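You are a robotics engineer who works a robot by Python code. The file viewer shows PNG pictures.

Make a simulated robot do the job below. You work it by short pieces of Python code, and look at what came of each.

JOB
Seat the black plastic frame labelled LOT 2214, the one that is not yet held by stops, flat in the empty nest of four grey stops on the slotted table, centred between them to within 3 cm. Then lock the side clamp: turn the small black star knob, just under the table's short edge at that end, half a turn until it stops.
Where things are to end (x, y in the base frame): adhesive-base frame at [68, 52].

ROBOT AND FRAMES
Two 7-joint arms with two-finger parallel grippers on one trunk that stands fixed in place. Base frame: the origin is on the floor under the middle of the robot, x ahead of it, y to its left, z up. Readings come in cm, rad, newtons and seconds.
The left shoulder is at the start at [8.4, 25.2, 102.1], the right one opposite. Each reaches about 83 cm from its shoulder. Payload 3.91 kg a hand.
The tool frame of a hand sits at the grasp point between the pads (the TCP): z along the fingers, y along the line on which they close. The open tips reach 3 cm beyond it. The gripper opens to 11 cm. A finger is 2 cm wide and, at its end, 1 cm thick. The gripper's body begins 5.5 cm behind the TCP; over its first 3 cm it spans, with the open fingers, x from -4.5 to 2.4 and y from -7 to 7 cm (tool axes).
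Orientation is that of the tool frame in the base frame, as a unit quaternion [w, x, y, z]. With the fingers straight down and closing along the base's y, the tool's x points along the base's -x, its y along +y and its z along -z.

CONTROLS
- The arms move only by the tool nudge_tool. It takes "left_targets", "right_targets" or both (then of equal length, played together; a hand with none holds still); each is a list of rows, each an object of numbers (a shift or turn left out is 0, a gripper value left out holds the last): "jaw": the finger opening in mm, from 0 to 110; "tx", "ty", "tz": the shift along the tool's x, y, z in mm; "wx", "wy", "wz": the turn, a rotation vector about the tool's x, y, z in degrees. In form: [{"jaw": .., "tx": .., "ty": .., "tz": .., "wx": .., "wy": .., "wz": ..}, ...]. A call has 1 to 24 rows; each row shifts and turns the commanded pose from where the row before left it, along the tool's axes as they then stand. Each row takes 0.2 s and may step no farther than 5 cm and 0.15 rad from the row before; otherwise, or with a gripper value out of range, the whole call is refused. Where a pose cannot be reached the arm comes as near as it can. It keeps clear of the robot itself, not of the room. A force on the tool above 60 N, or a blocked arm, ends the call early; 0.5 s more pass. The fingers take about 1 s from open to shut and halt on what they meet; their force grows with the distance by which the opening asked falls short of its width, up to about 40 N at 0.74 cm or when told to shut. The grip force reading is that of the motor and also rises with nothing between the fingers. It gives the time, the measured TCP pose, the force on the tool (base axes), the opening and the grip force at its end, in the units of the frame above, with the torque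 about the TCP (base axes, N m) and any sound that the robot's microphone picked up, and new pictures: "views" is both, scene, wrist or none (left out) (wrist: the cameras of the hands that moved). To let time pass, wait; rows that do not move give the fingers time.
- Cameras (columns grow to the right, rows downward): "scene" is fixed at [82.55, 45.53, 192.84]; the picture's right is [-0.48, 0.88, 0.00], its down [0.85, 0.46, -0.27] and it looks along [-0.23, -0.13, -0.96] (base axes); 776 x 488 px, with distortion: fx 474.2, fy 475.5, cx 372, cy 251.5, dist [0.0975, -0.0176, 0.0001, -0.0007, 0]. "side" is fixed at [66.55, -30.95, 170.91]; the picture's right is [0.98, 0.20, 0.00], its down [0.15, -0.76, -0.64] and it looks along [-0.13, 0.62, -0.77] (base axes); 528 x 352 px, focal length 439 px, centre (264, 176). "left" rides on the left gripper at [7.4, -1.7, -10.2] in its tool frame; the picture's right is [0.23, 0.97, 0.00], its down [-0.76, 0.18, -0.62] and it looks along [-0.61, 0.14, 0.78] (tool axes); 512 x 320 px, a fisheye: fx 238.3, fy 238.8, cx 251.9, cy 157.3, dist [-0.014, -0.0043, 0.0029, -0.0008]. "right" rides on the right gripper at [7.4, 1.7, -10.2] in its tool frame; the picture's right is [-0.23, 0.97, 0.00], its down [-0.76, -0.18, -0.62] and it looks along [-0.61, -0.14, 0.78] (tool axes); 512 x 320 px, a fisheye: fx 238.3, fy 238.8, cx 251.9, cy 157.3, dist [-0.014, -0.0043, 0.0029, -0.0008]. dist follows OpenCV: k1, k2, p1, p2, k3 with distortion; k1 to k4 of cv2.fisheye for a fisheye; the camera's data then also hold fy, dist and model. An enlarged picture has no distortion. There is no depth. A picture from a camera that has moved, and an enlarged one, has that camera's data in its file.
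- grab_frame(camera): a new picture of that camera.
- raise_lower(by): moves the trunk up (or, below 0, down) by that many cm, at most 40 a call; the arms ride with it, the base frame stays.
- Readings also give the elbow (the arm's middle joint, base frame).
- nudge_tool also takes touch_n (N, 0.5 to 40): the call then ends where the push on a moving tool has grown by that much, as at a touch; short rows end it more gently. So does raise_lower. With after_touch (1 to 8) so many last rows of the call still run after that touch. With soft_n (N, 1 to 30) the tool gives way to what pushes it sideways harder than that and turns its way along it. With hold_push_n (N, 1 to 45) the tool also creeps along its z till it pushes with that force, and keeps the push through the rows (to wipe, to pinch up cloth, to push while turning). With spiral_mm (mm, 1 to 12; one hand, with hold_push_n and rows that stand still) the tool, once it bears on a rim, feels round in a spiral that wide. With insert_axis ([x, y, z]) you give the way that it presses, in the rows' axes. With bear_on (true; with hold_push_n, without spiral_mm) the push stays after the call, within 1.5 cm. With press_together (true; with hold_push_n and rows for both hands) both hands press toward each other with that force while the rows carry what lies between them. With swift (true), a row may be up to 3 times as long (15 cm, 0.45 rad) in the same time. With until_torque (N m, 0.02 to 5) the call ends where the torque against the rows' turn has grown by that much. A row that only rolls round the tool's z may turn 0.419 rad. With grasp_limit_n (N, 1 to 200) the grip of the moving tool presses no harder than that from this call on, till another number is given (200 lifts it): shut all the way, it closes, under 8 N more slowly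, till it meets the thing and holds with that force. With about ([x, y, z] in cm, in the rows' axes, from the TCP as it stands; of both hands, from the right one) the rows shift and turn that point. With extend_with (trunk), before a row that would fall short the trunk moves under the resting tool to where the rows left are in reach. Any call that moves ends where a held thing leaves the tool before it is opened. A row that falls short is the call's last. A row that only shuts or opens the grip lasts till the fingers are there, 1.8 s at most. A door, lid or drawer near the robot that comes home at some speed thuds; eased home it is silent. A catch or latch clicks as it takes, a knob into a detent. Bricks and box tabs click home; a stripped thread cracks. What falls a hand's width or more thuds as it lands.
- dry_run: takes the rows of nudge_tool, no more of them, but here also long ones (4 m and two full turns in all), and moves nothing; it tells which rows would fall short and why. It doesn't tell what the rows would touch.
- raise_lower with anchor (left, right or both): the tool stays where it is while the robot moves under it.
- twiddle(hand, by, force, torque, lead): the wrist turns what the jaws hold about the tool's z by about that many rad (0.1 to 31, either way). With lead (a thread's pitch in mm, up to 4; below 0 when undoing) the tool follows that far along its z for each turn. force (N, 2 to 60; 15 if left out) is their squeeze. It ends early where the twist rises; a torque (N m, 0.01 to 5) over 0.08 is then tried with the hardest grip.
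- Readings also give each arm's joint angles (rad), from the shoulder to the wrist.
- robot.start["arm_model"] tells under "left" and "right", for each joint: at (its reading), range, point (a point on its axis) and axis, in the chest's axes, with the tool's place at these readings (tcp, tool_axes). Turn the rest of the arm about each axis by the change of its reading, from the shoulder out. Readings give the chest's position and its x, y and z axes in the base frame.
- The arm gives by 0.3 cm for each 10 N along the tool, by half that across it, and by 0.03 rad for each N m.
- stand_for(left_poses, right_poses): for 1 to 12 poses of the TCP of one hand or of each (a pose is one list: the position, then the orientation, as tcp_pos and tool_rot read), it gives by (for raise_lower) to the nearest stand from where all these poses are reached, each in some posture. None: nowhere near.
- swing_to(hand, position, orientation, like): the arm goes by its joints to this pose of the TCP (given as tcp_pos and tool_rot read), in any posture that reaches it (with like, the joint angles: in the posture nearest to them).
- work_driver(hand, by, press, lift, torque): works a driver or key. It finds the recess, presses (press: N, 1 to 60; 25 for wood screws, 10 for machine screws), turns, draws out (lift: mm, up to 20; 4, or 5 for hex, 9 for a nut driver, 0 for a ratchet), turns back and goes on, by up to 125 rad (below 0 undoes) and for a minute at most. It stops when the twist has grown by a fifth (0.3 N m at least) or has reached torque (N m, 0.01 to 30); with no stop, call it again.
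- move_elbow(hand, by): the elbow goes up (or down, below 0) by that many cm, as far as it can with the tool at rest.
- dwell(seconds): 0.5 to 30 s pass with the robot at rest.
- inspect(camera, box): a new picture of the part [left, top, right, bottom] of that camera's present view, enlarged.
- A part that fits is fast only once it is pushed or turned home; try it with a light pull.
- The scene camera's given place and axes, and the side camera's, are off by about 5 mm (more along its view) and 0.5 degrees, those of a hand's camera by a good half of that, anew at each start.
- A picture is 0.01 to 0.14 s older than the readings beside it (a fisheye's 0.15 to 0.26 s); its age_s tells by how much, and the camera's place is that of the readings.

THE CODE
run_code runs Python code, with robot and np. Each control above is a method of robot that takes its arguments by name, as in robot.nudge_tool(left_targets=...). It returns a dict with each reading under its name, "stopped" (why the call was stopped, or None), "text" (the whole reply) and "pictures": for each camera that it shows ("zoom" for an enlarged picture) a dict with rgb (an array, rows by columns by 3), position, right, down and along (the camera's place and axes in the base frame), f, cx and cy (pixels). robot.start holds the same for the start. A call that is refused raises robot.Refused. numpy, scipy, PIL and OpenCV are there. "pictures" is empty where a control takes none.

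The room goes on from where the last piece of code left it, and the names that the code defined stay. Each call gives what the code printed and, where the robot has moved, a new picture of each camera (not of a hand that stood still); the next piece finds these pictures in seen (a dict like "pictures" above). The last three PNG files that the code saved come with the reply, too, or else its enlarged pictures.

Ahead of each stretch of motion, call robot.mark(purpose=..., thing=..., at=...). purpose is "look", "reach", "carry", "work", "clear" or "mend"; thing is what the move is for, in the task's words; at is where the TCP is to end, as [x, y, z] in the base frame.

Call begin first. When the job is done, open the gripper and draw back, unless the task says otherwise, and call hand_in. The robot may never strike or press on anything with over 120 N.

Request:
begin()

```text
The code runs in /workdir/runs/start0.
clock: 0.0
left_tcp_pos: [32.85, 40.52, 111.38]
left_tool_rot: [-0.001, 0.001, 1.0, 0.0]
left_contact_force: [0.8, 0.7, 0.1]
left_torque: [-0.02, 0.0, 0.03]
left_finger_gap: 10.99
left_grasp_force: 0.0
left_joint angles: [0.833, 2.072, 0.374, 1.972, 2.299, -1.874, 0.557]
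left_elbow: [7.3, 53.95, 119.12]
right_tcp_pos: [43.18, 0.59, 115.23]
right_tool_rot: [0.0, 0.0, 1.0, 0.0]
right_contact_force: [-0.2, -0.4, -0.1]
right_torque: [-0.02, -0.02, 0.01]
right_finger_gap: 11.02
right_grasp_force: 0.1
right_joint angles: [2.712, 0.106, -1.26, 1.333, 2.054, -2.011, 1.424]
right_elbow: [36.6, -26.09, 119.76]
trunk travel left (down, up): [-28.1, 23.4]
chest position: [6.76, -0.07, 103.15]
chest axes: [[0.823, 0.0, -0.568], [0.0, 1.0, 0.0], [0.568, 0.0, 0.823]]
at 0 s; pictures: scene, right, left, side
```

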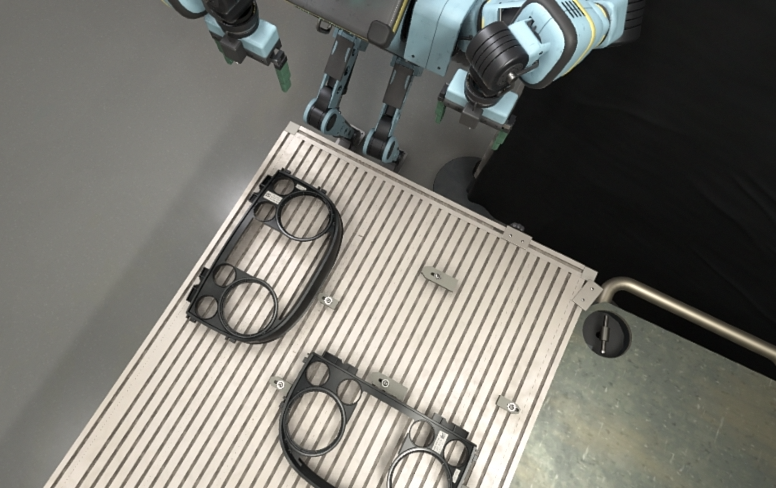

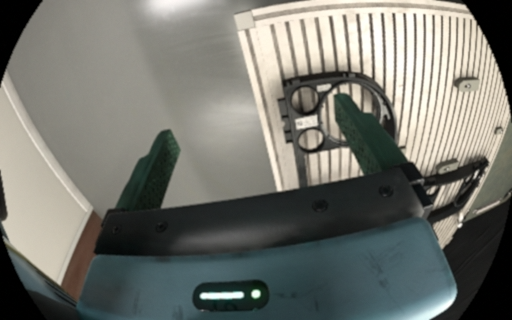

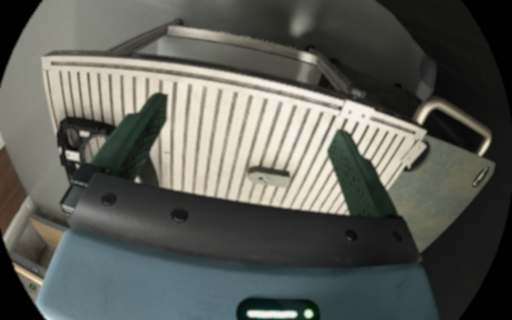

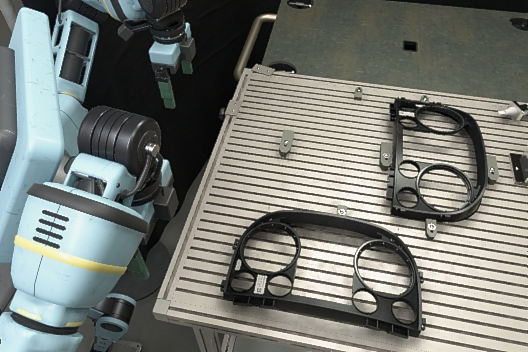

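```python
from PIL import Image
import cv2
print(robot.start.keys())
print(robot.start['arm_model'])
for k,v in robot.start['pictures'].items():
    print(k,{a:b for a,b in v.items() if a!='rgb'}, v['rgb'].shape)
def sv(p,name,s=1):
    im=Image.fromarray(np.asarray(p['rgb']).astype('uint8'))
    if s!=1: im=im.resize((int(im.width*s),int(im.height*s)),Image.LANCZOS)
    im.save(name)
sv(robot.start['pictures']['scene'],'scene.png',2)
sv(robot.start['pictures']['side'],'side.png',3)
```

```text
dict_keys(['stopped', 'text', 'clock', 'left_tcp_pos', 'left_tool_rot', 'left_contact_force', 'left_torque', 'left_finger_gap', 'left_grasp_force', 'left_joint angles', 'left_elbow', 'right_tcp_pos', 'right_tool_rot', 'right_contact_force', 'right_torque', 'right_finger_gap', 'right_grasp_force', 'right_joint angles', 'right_elbow', 'trunk travel left (down, up)', 'chest position', 'chest axes', 'pictures', 'arm_model'])
{'left': {'at': [0.83287, 2.07205, 0.37367, 1.97222, 2.29895, -1.87379, 0.55624], 'range': [[-1.15192, 2.96706], [-0.40143, 2.56563], [-2.56563, 2.56563], [0.03491, 2.51327], [-2.86234, 2.86234], [-2.00713, 2.00713], [-3.00197, 3.00197]], 'point': [[2.0, 18.2, 0.0], [2.0, 25.2, 0.0], [-1.55, 33.96, 3.23], [-8.66, 53.86, 13.47], [-4.3, 51.12, 22.36], [6.09, 40.59, 37.11], [9.22, 40.59, 32.59]], 'axis': [[0.0, -1.0, 0.0], [0.6728, 0.0, 0.7398], [0.3555, -0.877, -0.3233], [0.8496, 0.4474, -0.2792], [-0.4975, 0.5041, -0.706], [-0.4347, -0.8491, -0.3], [-0.568, 0.0001, 0.823]], 'slides': [False, False, False, False, False, False, False], 'tcp': [16.89, 40.59, 21.47], 'tool_axes': [[-0.823, 0.0002, -0.568], [0.0002, 1.0, 0.0001], [0.568, -0.0001, -0.823]]}, 'right': {'at': [2.71259, 0.10647, -1.25943, 1.33396, 2.05478, -2.0101, 1.42367], 'range': [[-1.15192, 2.96706],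 [-0.40143, 2.56563], [-2.56563, 2.56563], [0.03491, 2.51327], [-2.86234, 2.86234], [-2.00713, 2.00713], [-3.00197, 3.00197]], 'point': [[2.0, -18.2, 0.0], [2.0, -25.2, 0.0], [6.13, -26.26, 9.03], [15.06, -25.89, 30.75], [15.12, -18.07, 37.42], [12.35, 0.63, 46.3], [15.47, 0.63, 41.78]], 'axis': [[0.0, -1.0, 0.0], [0.9094, 0.0, -0.416], [0.4136, -0.1062, 0.9042], [-0.8792, -0.3046, 0.3664], [-0.1329, 0.8952, 0.4255], [0.8141, -0.1463, 0.562], [0.5681, 0.0002, -0.8229]], 'slides': [False, False, False, False, False, False, False], 'tcp': [23.14, 0.63, 30.67], 'tool_axes': [[-0.8229, -0.0003, -0.5681], [-0.0004, 1.0, 0.0], [0.5681, 0.0002, -0.8229]]}}
scene {'position': array([ 82.55,  45.53, 192.84]), 'right': array([-0.4774,  0.8787,  0.    ]), 'down': array([ 0.8469,  0.4601, -0.2665]), 'along': array([-0.2342, -0.1272, -0.9638]), 'f': 474.2, 'cx': 372.0, 'cy': 251.5, 'fy': 475.5, 'dist': array([ 0.0975, -0.0176,  0.0001, -0.0007,  0.    ]), 'model': 'radial', 'age_s': 0.047} (488, 776, 3)
right {'position': array([ 35.9 ,   2.28, 125.51]), 'right': array([2.269e-01, 9.739e-01, 4.000e-04]), 'down': array([ 0.7608, -0.1775,  0.6243]), 'along': array([ 0.6081, -0.1414, -0.7812]), 'f': 238.3, 'cx': 251.9, 'cy': 157.3, 'fy': 238.8, 'dist': array([-0.014 , -0.0043,  0.0029, -0.0008]), 'model': 'fisheye', 'age_s': 0.191} (320, 512, 3)
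left {'position': array([ 25.46,  38.95, 121.47]), 'right': array([-0.228 ,  0.9737,  0.001 ]), 'down': array([0.7608, 0.1776, 0.6242]), 'along': array([ 0.6075,  0.1431, -0.7813]), 'f': 238.3, 'cx': 251.9, 'cy': 157.3, 'fy': 238.8, 'dist': array([-0.014 , -0.0043,  0.0029, -0.0008]), 'model': 'fisheye', 'age_s': 0.156} (320, 512, 3)
side {'position': array([ 66.55, -30.95, 170.91]), 'right': array([0.9799, 0.1995, 0.    ]), 'down': array([ 0.1538, -0.7556, -0.6367]), 'along': array([-0.127 ,  0.6239, -0.7711]), 'f': 439.2, 'cx': 264.0, 'cy': 176.0, 'age_s': 0.061} (352, 528, 3)
at 0 s; pictures: scene.png, side.png
```

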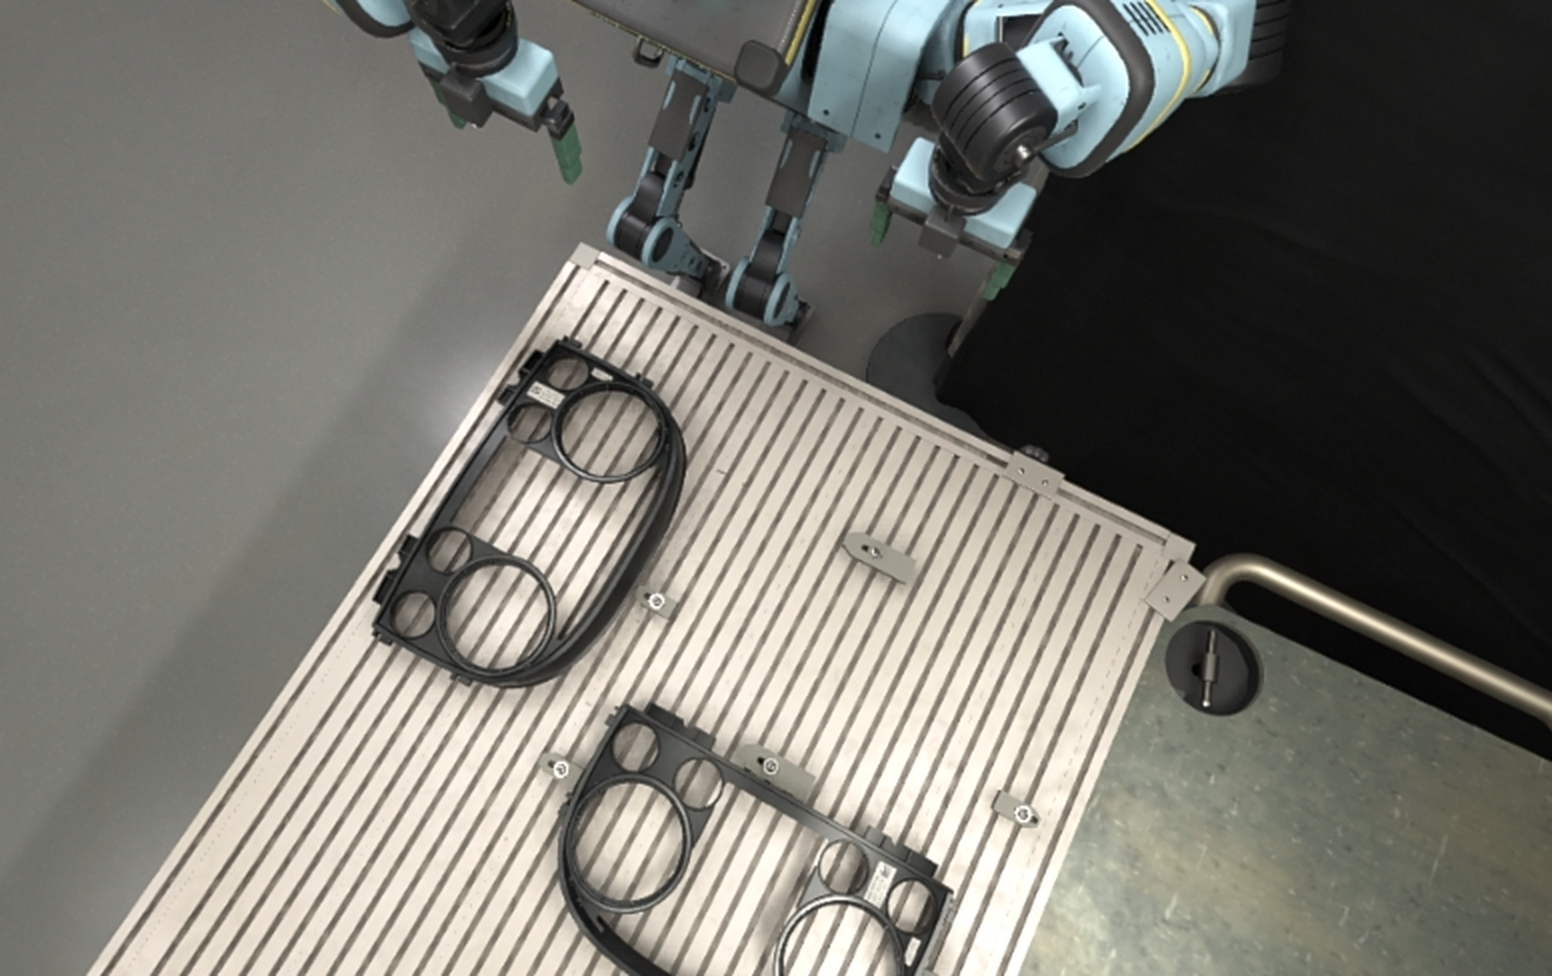

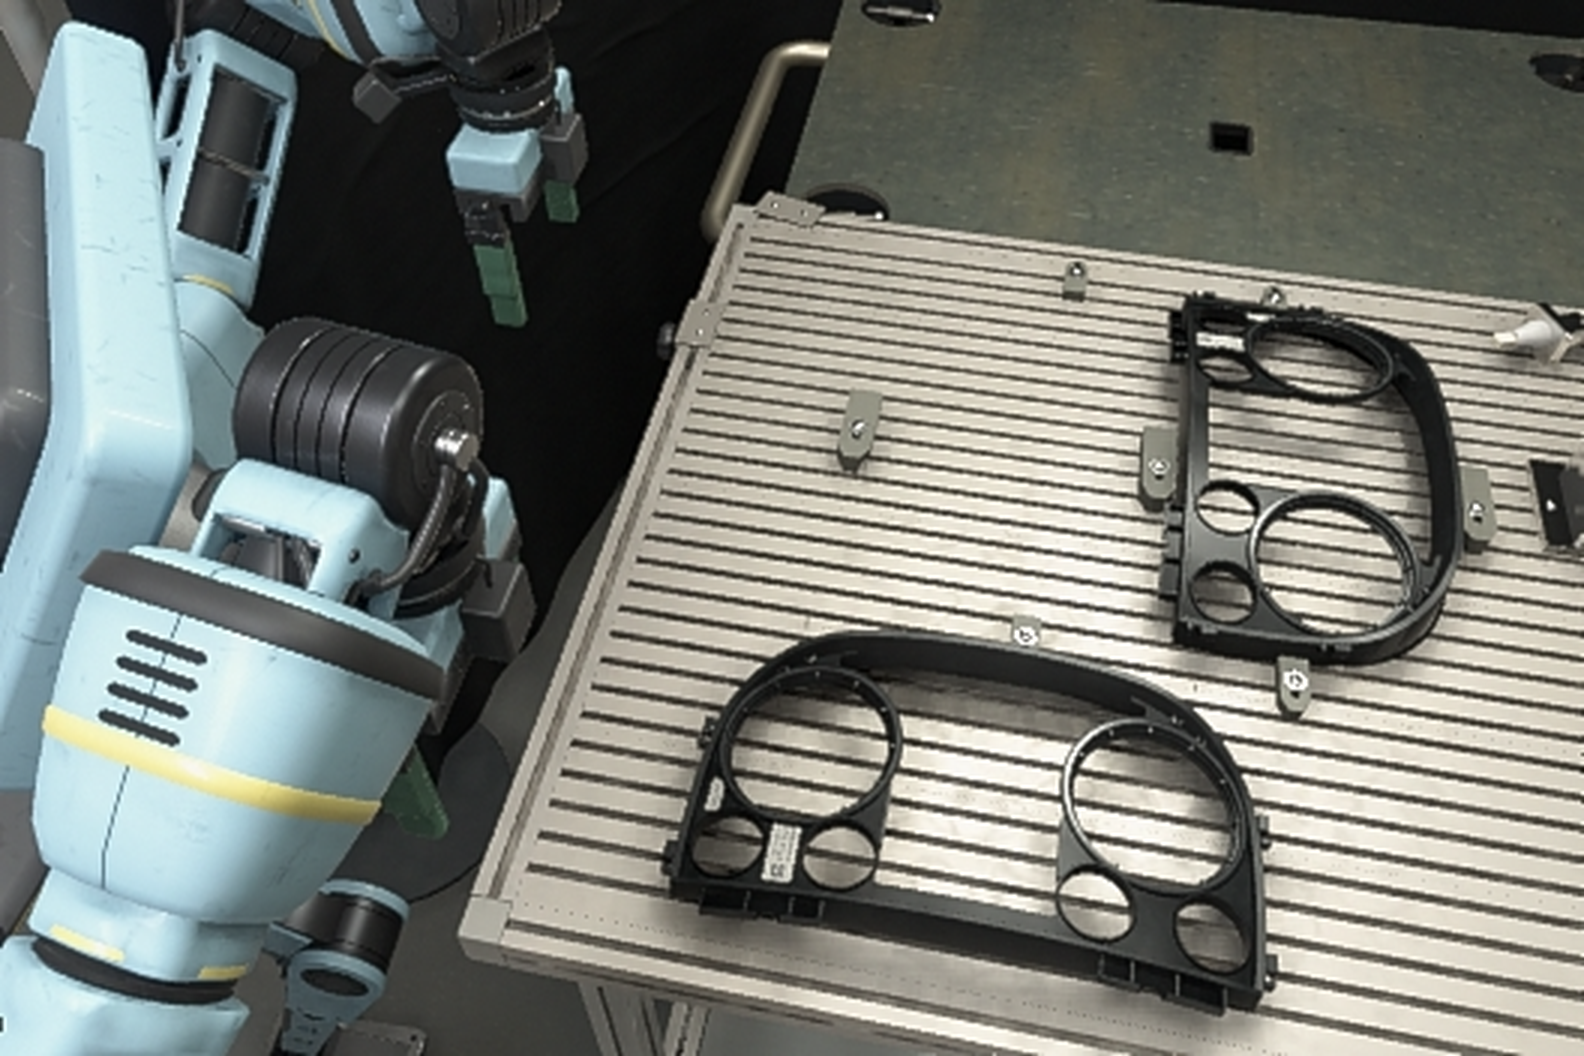

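```python
Z={}
def zoom(cam,box,name):
    r=robot.inspect(camera=cam,box=box)
    p=r['pictures']['zoom']; Z[name]=p
    sv(p,name+'.png')
    print(name,{a:b for a,b in p.items() if a!='rgb'}, p['rgb'].shape)
    return p
zoom('scene',[170,160,360,350],'s_frame')
zoom('side',[210,195,440,348],'d_frame')
zoom('scene',[480,200,560,270],'s_knob')
```

```text
s_frame {'position': array([ 82.55,  45.53, 192.84]), 'right': array([-0.4774,  0.8787,  0.    ]), 'down': array([ 0.8469,  0.4601, -0.2665]), 'along': array([-0.2342, -0.1272, -0.9638]), 'f': 1224.9, 'cx': 659.7, 'cy': 234.7, 'age_s': 0.047} (487, 776, 3)
d_frame {'position': array([ 66.55, -30.95, 170.91]), 'right': array([0.9799, 0.1995, 0.    ]), 'down': array([ 0.1538, -0.7556, -0.6367]), 'along': array([-0.127 ,  0.6239, -0.7711]), 'f': 1008.3, 'cx': 124.0, 'cy': -43.2, 'age_s': 0.061} (352, 528, 3)
s_knob {'position': array([ 82.55,  45.53, 192.84]), 'right': array([-0.4774,  0.8787,  0.    ]), 'down': array([ 0.8469,  0.4601, -0.2665]), 'along': array([-0.2342, -0.1272, -0.9638]), 'f': 3329.9, 'cx': -640.5, 'cy': 358.6, 'age_s': 0.047} (487, 776, 3)
at 0 s; pictures: s_frame.png, d_frame.png, s_knob.png
```

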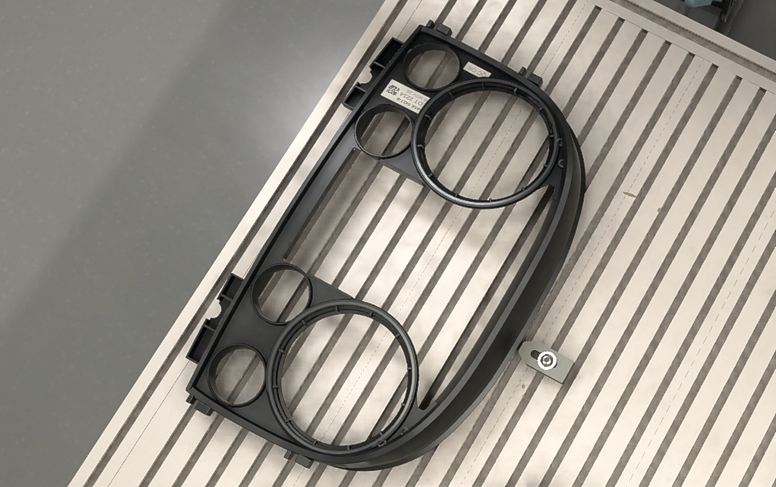

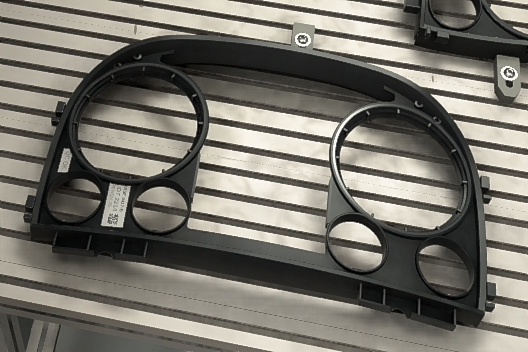

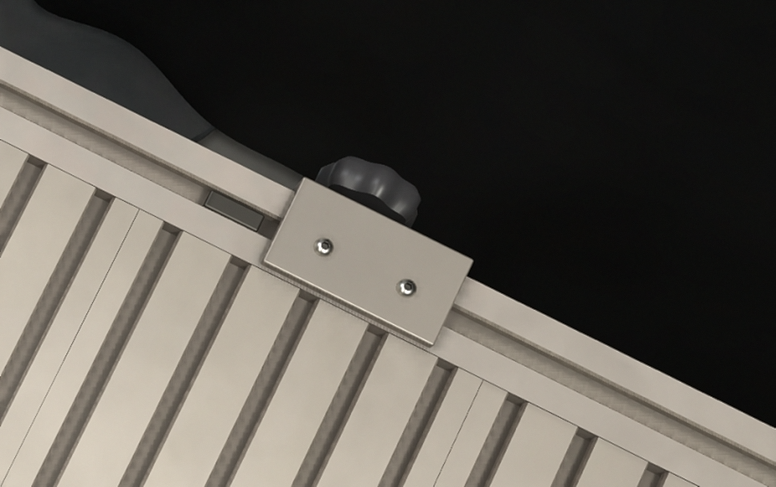

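```python
zoom('side',[200,85,260,135],'d_knob')
zoom('left',[300,60,400,140],'l_knob')
zoom('side',[330,70,520,250],'d_other')
```

```text
d_knob {'position': array([ 66.55, -30.95, 170.91]), 'right': array([0.9799, 0.1995, 0.    ]), 'down': array([ 0.1538, -0.7556, -0.6367]), 'along': array([-0.127 ,  0.6239, -0.7711]), 'f': 3092.2, 'cx': 503.4, 'cy': 640.6, 'age_s': 0.061} (352, 528, 3)
l_knob {'position': array([ 25.46,  38.95, 121.47]), 'right': array([-0.228 ,  0.9737,  0.001 ]), 'down': array([0.7608, 0.1776, 0.6242]), 'along': array([ 0.6075,  0.1431, -0.7813]), 'f': 891.8, 'cx': -183.0, 'cy': 516.3, 'age_s': 0.156} (512, 512, 3)
d_other {'position': array([ 66.55, -30.95, 170.91]), 'right': array([0.9799, 0.1995, 0.    ]), 'down': array([ 0.1538, -0.7556, -0.6367]), 'along': array([-0.127 ,  0.6239, -0.7711]), 'f': 858.9, 'cx': 11.7, 'cy': 207.3, 'age_s': 0.061} (352, 528, 3)
at 0 s; pictures: d_knob.png, l_knob.png, d_other.png
```

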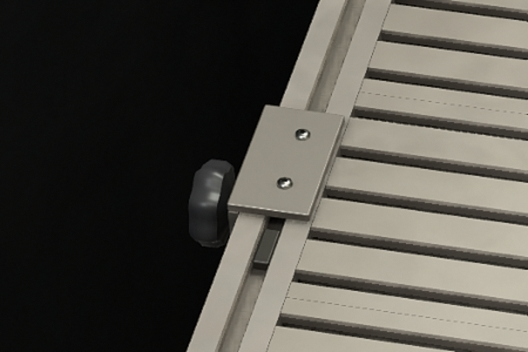

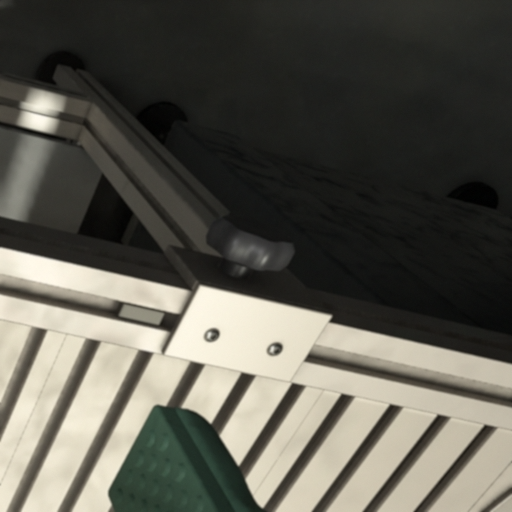

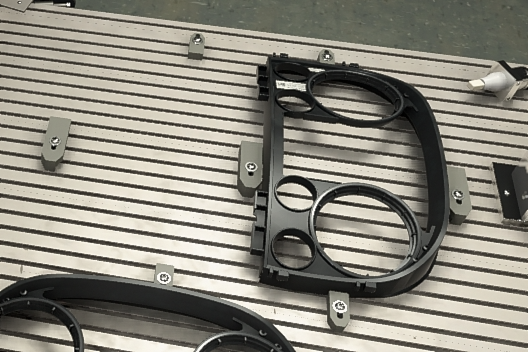

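```python
zoom('scene',[300,245,550,425],'s_nest')
zoom('scene',[260,335,490,488],'s_other')
zoom('side',[250,70,420,230],'d_nest')
```

```text
s_nest {'position': array([ 82.55,  45.53, 192.84]), 'right': array([-0.4774,  0.8787,  0.    ]), 'down': array([ 0.8469,  0.4601, -0.2665]), 'along': array([-0.2342, -0.1272, -0.9638]), 'f': 1304.0, 'cx': 245.0, 'cy': 17.8, 'age_s': 0.047} (487, 776, 3)
s_other {'position': array([ 82.55,  45.53, 192.84]), 'right': array([-0.4774,  0.8787,  0.    ]), 'down': array([ 0.8469,  0.4601, -0.2665]), 'along': array([-0.2342, -0.1272, -0.9638]), 'f': 1560.2, 'cx': 378.0, 'cy': -271.7, 'age_s': 0.047} (487, 776, 3)
d_nest {'position': array([ 66.55, -30.95, 170.91]), 'right': array([0.9799, 0.1995, 0.    ]), 'down': array([ 0.1538, -0.7556, -0.6367]), 'along': array([-0.127 ,  0.6239, -0.7711]), 'f': 966.3, 'cx': 107.8, 'cy': 233.2, 'age_s': 0.061} (352, 528, 3)
at 0 s; pictures: s_nest.png, s_other.png, d_nest.png
```

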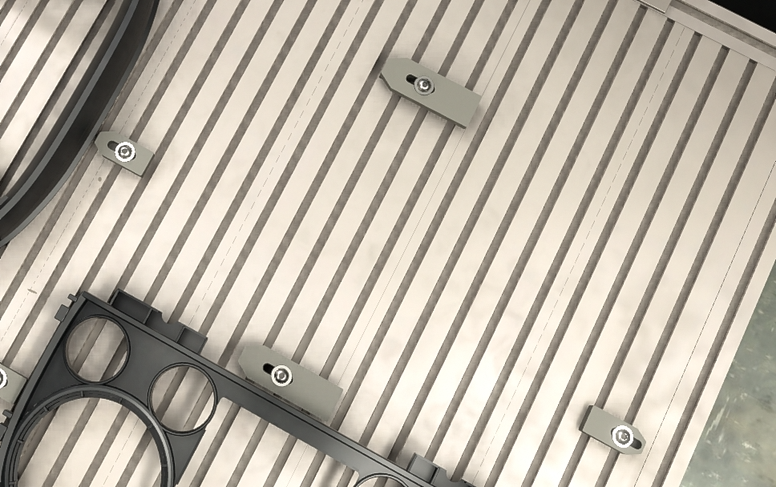

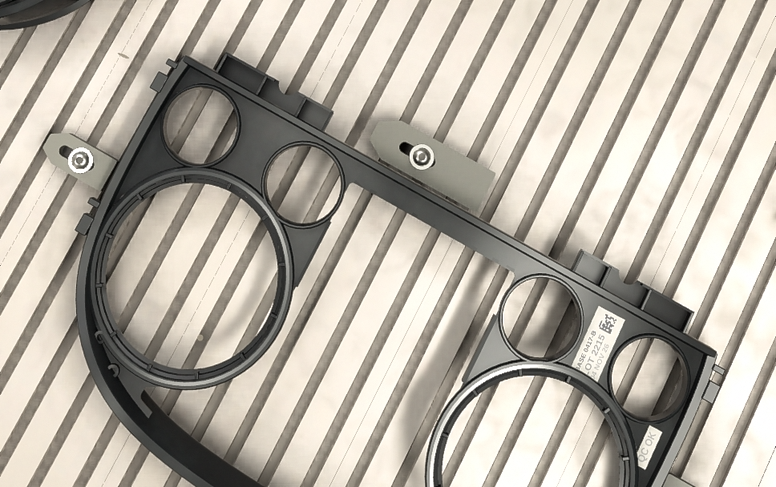

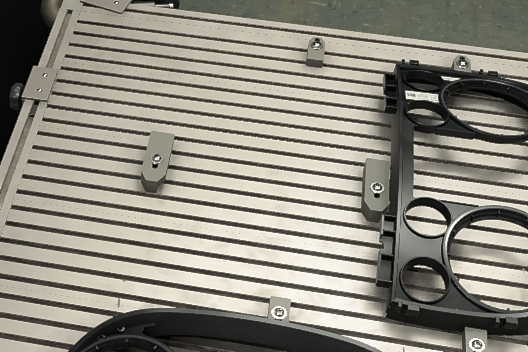

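```python
from scipy.spatial.transform import Rotation as Rot
np.set_printoptions(precision=2,suppress=True,linewidth=150)
def ray(p,u,v):
    fx=p['f']; fy=p.get('fy',fx)
    K=np.array([[fx,0,p['cx']],[0,fy,p['cy']],[0,0,1.]])
    m=p.get('model')
    if m=='fisheye':
        x,y=cv2.fisheye.undistortPoints(np.array([[[u,v]]],float),K,np.array(p['dist'],float))[0,0]
    elif m=='radial':
        x,y=cv2.undistortPoints(np.array([[[u,v]]],float),K,np.array(p['dist'],float))[0,0]
    else: x,y=(u-p['cx'])/fx,(v-p['cy'])/fy
    d=x*np.array(p['right'])+y*np.array(p['down'])+np.array(p['along'])
    return np.array(p['position'],float),d/np.linalg.norm(d)
def proj(p,P):
    P=np.atleast_2d(P).astype(float)
    q=(P-p['position'])@np.array([p['right'],p['down'],p['along']]).T
    fx=p['f']; fy=p.get('fy',fx)
    K=np.array([[fx,0,p['cx']],[0,fy,p['cy']],[0,0,1.]])
    m=p.get('model')
    if m=='fisheye':
        return cv2.fisheye.projectPoints(q[None],np.zeros(3),np.zeros(3),K,np.array(p['dist'],float))[0][0]
    if m=='radial':
        return cv2.projectPoints(q,np.zeros(3),np.zeros(3),K,np.array(p['dist'],float))[0][:,0]
    return np.c_[q[:,0]/q[:,2]*fx+p['cx'],q[:,1]/q[:,2]*fy+p['cy']]
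def tri(*obs):
    A=np.zeros((3,3));b=np.zeros(3);rs=[]
    for p,u,v in obs:
        if isinstance(p,str): p=Z[p]
        o,d=ray(p,u,v);M=np.eye(3)-np.outer(d,d);A+=M;b+=M@o;rs.append((o,M))
    X=np.linalg.solve(A,b)
    return X,np.array([np.linalg.norm(M@(X-o)) for o,M in rs])
def onz(p,u,v,z):
    if isinstance(p,str): p=Z[p]
    o,d=ray(p,u,v);return o+d*(z-o[2])/d[2]
for k,v in robot.start['pictures'].items(): Z[k+'0']=v
print('stop near',tri(('s_nest',424,85),('d_nest',157,159)))
print('stop far',tri(('s_nest',282,375),('d_nest',377,187)))
print('stop right',tri(('s_nest',125,151),('d_nest',280,312)))
print('stop left',tri(('s_nest',623,436),('d_nest',317,44)))
print('screw1',tri(('s_knob',324,246),('d_knob',285,183),('l_knob',212,335)))
print('screw2',tri(('s_knob',407,288),('d_knob',303,134),('l_knob',275,349)))
print('screw1',tri(('s_knob',324,246),('d_knob',285,183)))
print('corner',tri(('s_knob',304,177),('d_knob',228,205),('l_knob',200,285)))
print('corner',tri(('s_knob',473,260),('d_knob',266,104),('l_knob',331,316)))
print('knob',tri(('s_knob',371,188),('d_knob',210,203),('l_knob',251,246)))
print('table corner',tri(('scene0',291,121),('side0',153.3,311)))
print('frame')
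print('label QR',tri(('s_frame',393,91),('d_frame',115,220)))
print('QC',tri(('s_frame',477,70),('d_frame',66,160)))
print('small1',tri(('s_frame',432,66),('d_frame',74,199)))
print('small2',tri(('s_frame',383,132),('d_frame',161,207)))
print('small3',tri(('s_frame',282,294),('d_frame',356,243)))
print('small4',tri(('s_frame',237,375),('d_frame',445,268)))
print('big1',tri(('s_frame',486,143),('d_frame',139,121)))
print('big2',tri(('s_frame',343,377),('d_frame',400,170)))
print('corner1',tri(('s_frame',422,27),('d_frame',31,224)))
print('corner2',tri(('s_frame',188,390),('d_frame',484,311)))
```

```text
stop near (array([56.01, 47.26, 89.5 ]), array([0.52, 0.52]))
stop far (array([81.39, 47.81, 89.49]), array([0.42, 0.42]))
stop right (array([72.11, 28.59, 89.09]), array([0.43, 0.43]))
stop left (array([73.05, 72.68, 88.86]), array([0.51, 0.51]))
screw1 (array([38.79, 58.31, 87.62]), array([0.63, 0.79, 0.69]))
screw2 (array([38.8 , 61.26, 87.63]), array([0.59, 0.78, 0.65]))
screw1 (array([39.13, 57.72, 88.02]), array([0.58, 0.58]))
corner (array([36.89, 56.75, 87.55]), array([0.64, 0.78, 0.71]))
corner (array([36.89, 62.72, 87.67]), array([0.55, 0.78, 0.59]))
knob (array([35.4 , 59.01, 85.56]), array([0.65, 0.86, 0.71]))
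table corner (array([38.  , -1.57, 88.03]), array([0.52, 0.52]))
frame
label QR (array([58.06,  5.07, 91.66]), array([0.41, 0.41]))
QC (array([52.51, 10.24, 90.63]), array([0.44, 0.44]))
small1 (array([54.15,  6.59, 90.91]), array([0.4, 0.4]))
small2 (array([61.79,  6.63, 92.38]), array([0.3, 0.3]))
small3 (array([78.05,  6.75, 92.22]), array([0.25, 0.25]))
small4 (array([85.58,  6.7 , 90.79]), array([0.21, 0.21]))
big1 (array([58.27, 14.8 , 91.64]), array([0.37, 0.37]))
big2 (array([81.56, 14.73, 91.25]), array([0.28, 0.28]))
corner1 (array([51.16,  3.73, 90.67]), array([0.31, 0.31]))
corner2 (array([88.63,  3.75, 90.69]), array([0.25, 0.25]))
at 0 s; pictures: none, as the robot has not moved
```

```python
zoom('right',[225,0,395,170],'r_frame')
zoom('right',[400,20,512,200],'r_nest')
zoom('left',[230,140,310,210],'l_stop')
```

```text
r_frame {'position': array([ 35.9 ,   2.28, 125.51]), 'right': array([0.23, 0.97, 0.  ]), 'down': array([ 0.76, -0.18,  0.62]), 'along': array([ 0.61, -0.14, -0.78]), 'f': 512.5, 'cx': 71.4, 'cy': 480.4, 'age_s': 0.191} (512, 512, 3)
r_nest {'position': array([ 35.9 ,   2.28, 125.51]), 'right': array([0.23, 0.97, 0.  ]), 'down': array([ 0.76, -0.18,  0.62]), 'along': array([ 0.61, -0.14, -0.78]), 'f': 119.4, 'cx': 255.8, 'cy': 255.8, 'age_s': 0.191} (512, 512, 3)
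l_stop {'position': array([ 25.46,  38.95, 121.47]), 'right': array([-0.23,  0.97,  0.  ]), 'down': array([0.76, 0.18, 0.62]), 'along': array([ 0.61,  0.14, -0.78]), 'f': 1473.9, 'cx': 138.1, 'cy': 141.4, 'age_s': 0.156} (512, 512, 3)
at 0 s; pictures: r_frame.png, r_nest.png, l_stop.png
```

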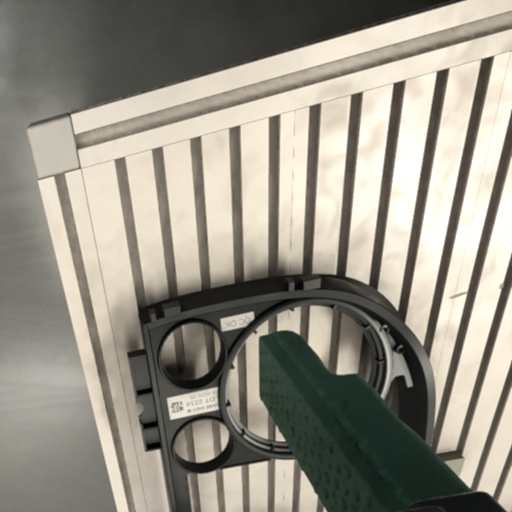

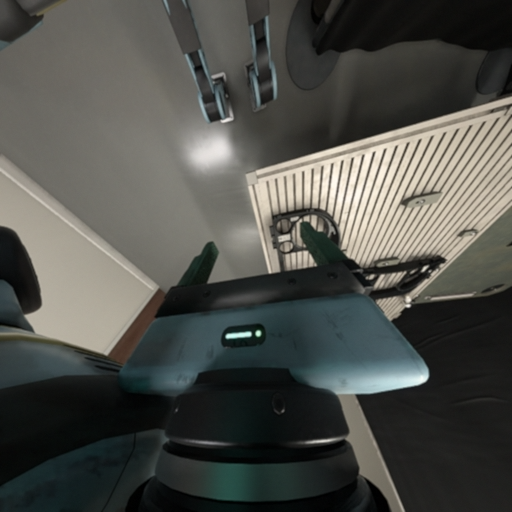

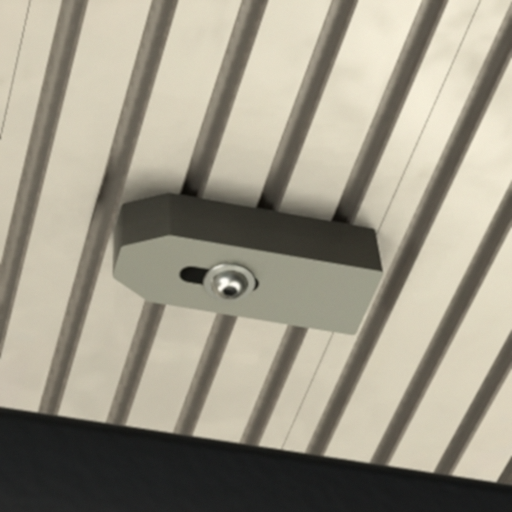

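```python
zoom('scene',[270,225,360,315],'s_arc')
zoom('side',[285,200,385,260],'d_arc')
zoom('side',[275,280,375,345],'d_bar')
```

```text
s_arc {'position': array([ 82.55,  45.53, 192.84]), 'right': array([-0.48,  0.88,  0.  ]), 'down': array([ 0.85,  0.46, -0.27]), 'along': array([-0.23, -0.13, -0.96]), 'f': 2577.2, 'cx': 696.4, 'cy': 143.6, 'age_s': 0.047} (487, 776, 3)
d_arc {'position': array([ 66.55, -30.95, 170.91]), 'right': array([0.98, 0.2 , 0.  ]), 'down': array([ 0.15, -0.76, -0.64]), 'along': array([-0.13,  0.62, -0.77]), 'f': 2319.1, 'cx': -110.9, 'cy': -109.1, 'age_s': 0.061} (352, 528, 3)
d_bar {'position': array([ 66.55, -30.95, 170.91]), 'right': array([0.98, 0.2 , 0.  ]), 'down': array([ 0.15, -0.76, -0.64]), 'along': array([-0.13,  0.62, -0.77]), 'f': 2319.1, 'cx': -58.1, 'cy': -544.7, 'age_s': 0.061} (352, 528, 3)
at 0 s; pictures: s_arc.png, d_arc.png, d_bar.png
```

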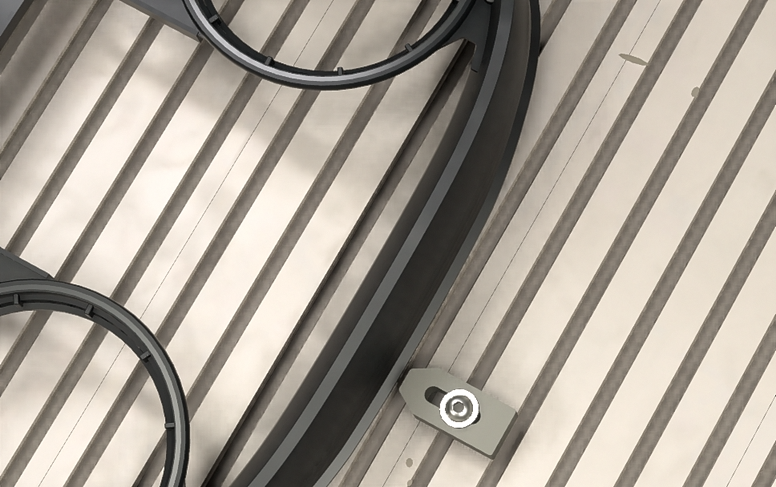

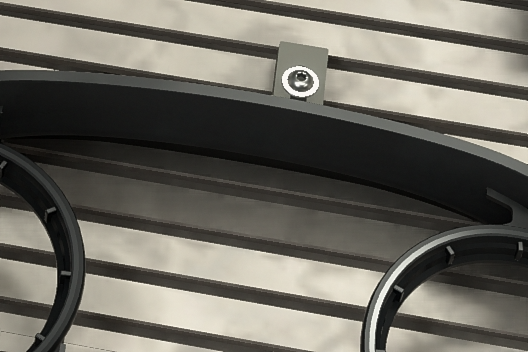

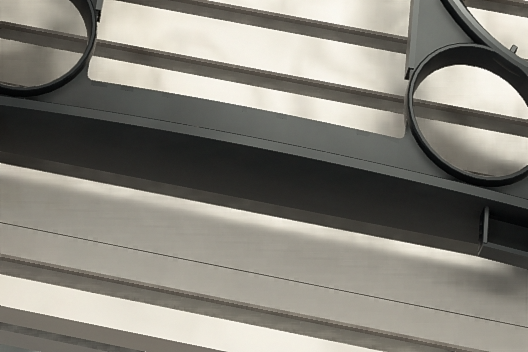

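```python
zoom('scene',[200,195,290,285],'s_bar')
zoom('side',[375,150,505,240],'d_other2')
zoom('left',[30,40,150,190],'l_frame')
```

```text
s_bar {'position': array([ 82.55,  45.53, 192.84]), 'right': array([-0.48,  0.88,  0.  ]), 'down': array([ 0.85,  0.46, -0.27]), 'along': array([-0.23, -0.13, -0.96]), 'f': 2584.2, 'cx': 1073.1, 'cy': 305.7, 'age_s': 0.047} (487, 776, 3)
d_other2 {'position': array([ 66.55, -30.95, 170.91]), 'right': array([0.98, 0.2 , 0.  ]), 'down': array([ 0.15, -0.76, -0.64]), 'along': array([-0.13,  0.62, -0.77]), 'f': 1717.9, 'cx': -424.4, 'cy': 101.7, 'age_s': 0.061} (352, 528, 3)
l_frame {'position': array([ 25.46,  38.95, 121.47]), 'right': array([-0.23,  0.97,  0.  ]), 'down': array([0.76, 0.18, 0.62]), 'along': array([ 0.61,  0.14, -0.78]), 'f': 438.7, 'cx': 714.0, 'cy': 399.2, 'age_s': 0.156} (512, 512, 3)
at 0 s; pictures: s_bar.png, d_other2.png, l_frame.png
```

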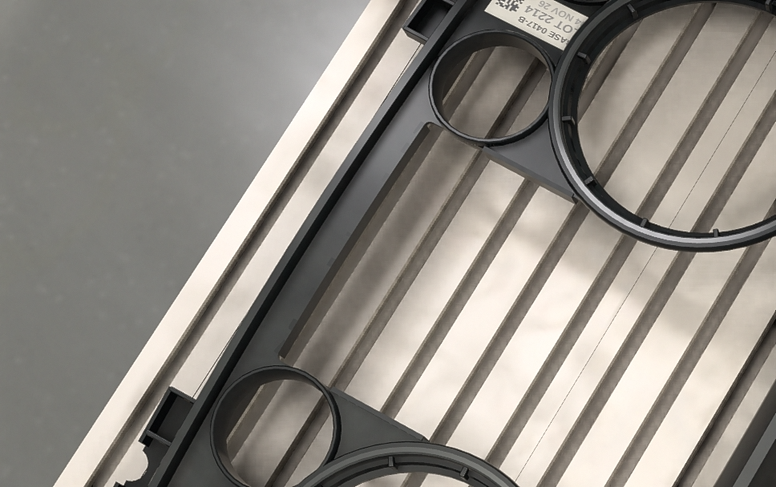

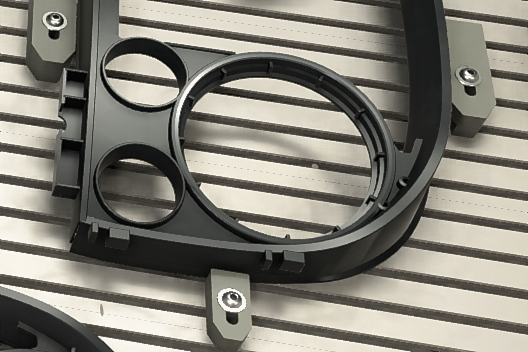

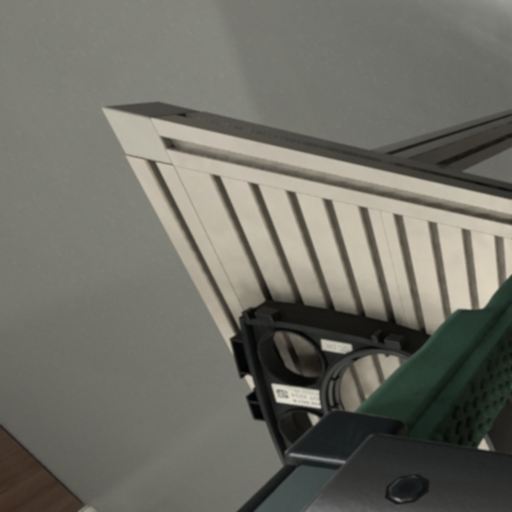

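```python
zoom('scene',[270,105,350,175],'s_corner')
zoom('side',[140,275,225,330],'d_corner')
zoom('scene',[400,245,480,310],'s_stop')
```

```text
s_corner {'position': array([ 82.55,  45.53, 192.84]), 'right': array([-0.48,  0.88,  0.  ]), 'down': array([ 0.85,  0.46, -0.27]), 'along': array([-0.23, -0.13, -0.96]), 'f': 3349.5, 'cx': 822.3, 'cy': 1022.2, 'age_s': 0.047} (487, 776, 3)
d_corner {'position': array([ 66.55, -30.95, 170.91]), 'right': array([0.98, 0.2 , 0.  ]), 'down': array([ 0.15, -0.76, -0.64]), 'along': array([-0.13,  0.62, -0.77]), 'f': 2728.4, 'cx': 770.3, 'cy': -609.8, 'age_s': 0.061} (352, 528, 3)
s_stop {'position': array([ 82.55,  45.53, 192.84]), 'right': array([-0.48,  0.88,  0.  ]), 'down': array([ 0.85,  0.46, -0.27]), 'along': array([-0.23, -0.13, -0.96]), 'f': 3571.9, 'cx': -122.4, 'cy': 48.8, 'age_s': 0.047} (487, 776, 3)
at 0 s; pictures: s_corner.png, d_corner.png, s_stop.png
```

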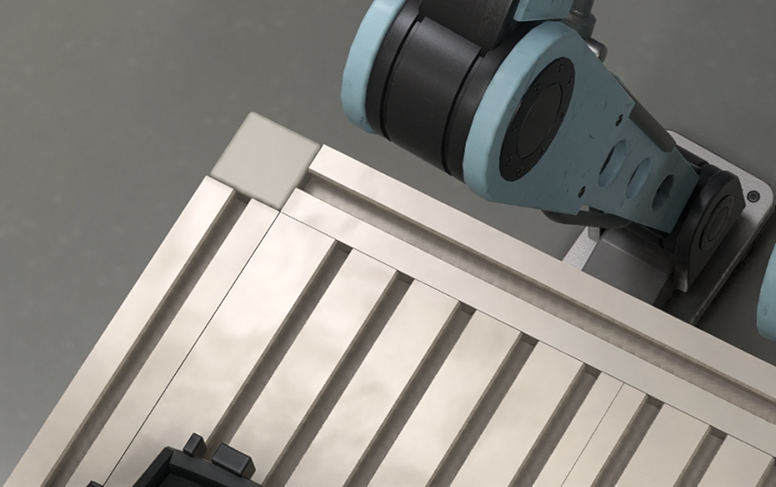

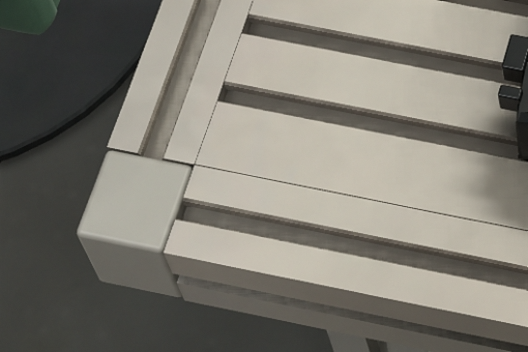

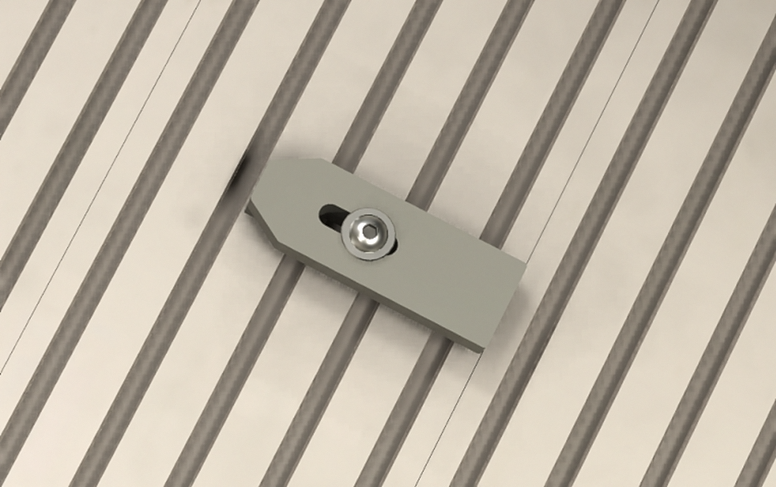

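```python
zoom('side',[250,115,330,170],'d_stop')
zoom('side',[340,70,440,130],'d_stopL')
zoom('right',[440,65,490,105],'r_stop')
```

```text
d_stop {'position': array([ 66.55, -30.95, 170.91]), 'right': array([0.98, 0.2 , 0.  ]), 'down': array([ 0.15, -0.76, -0.64]), 'along': array([-0.13,  0.62, -0.77]), 'f': 2811.1, 'cx': 97.6, 'cy': 390.4, 'age_s': 0.061} (352, 528, 3)
d_stopL {'position': array([ 66.55, -30.95, 170.91]), 'right': array([0.98, 0.2 , 0.  ]), 'down': array([ 0.15, -0.76, -0.64]), 'along': array([-0.13,  0.62, -0.77]), 'f': 2319.1, 'cx': -401.3, 'cy': 577.3, 'age_s': 0.061} (352, 528, 3)
r_stop {'position': array([ 35.9 ,   2.28, 125.51]), 'right': array([0.23, 0.97, 0.  ]), 'down': array([ 0.76, -0.18,  0.62]), 'along': array([ 0.61, -0.14, -0.78]), 'f': 682.7, 'cx': -716.9, 'cy': 593.0, 'age_s': 0.191} (512, 512, 3)
at 0 s; pictures: d_stop.png, d_stopL.png, r_stop.png
```

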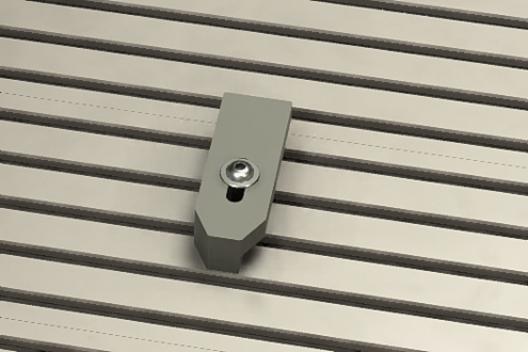

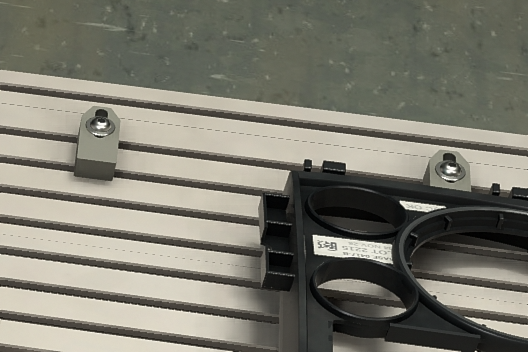

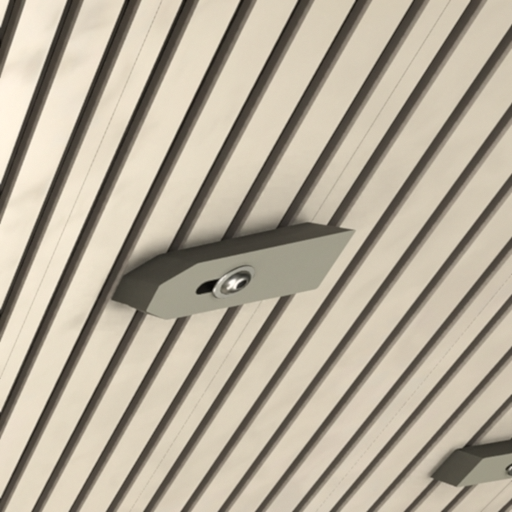

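```python
zoom('scene',[350,350,430,420],'s_stopF')
zoom('scene',[440,385,540,465],'s_stopL')
zoom('side',[350,125,430,185],'d_stopF')
```

```text
s_stopF {'position': array([ 82.55,  45.53, 192.84]), 'right': array([-0.48,  0.88,  0.  ]), 'down': array([ 0.85,  0.46, -0.27]), 'along': array([-0.23, -0.13, -0.96]), 'f': 3381.3, 'cx': 260.1, 'cy': -696.8, 'age_s': 0.047} (487, 776, 3)
s_stopL {'position': array([ 82.55,  45.53, 192.84]), 'right': array([-0.48,  0.88,  0.  ]), 'down': array([ 0.85,  0.46, -0.27]), 'along': array([-0.23, -0.13, -0.96]), 'f': 2966.1, 'cx': -337.1, 'cy': -818.2, 'age_s': 0.047} (487, 776, 3)
d_stopF {'position': array([ 66.55, -30.95, 170.91]), 'right': array([0.98, 0.2 , 0.  ]), 'down': array([ 0.15, -0.76, -0.64]), 'along': array([-0.13,  0.62, -0.77]), 'f': 2576.8, 'cx': -475.2, 'cy': 299.2, 'age_s': 0.061} (352, 528, 3)
at 0 s; pictures: s_stopF.png, s_stopL.png, d_stopF.png
```

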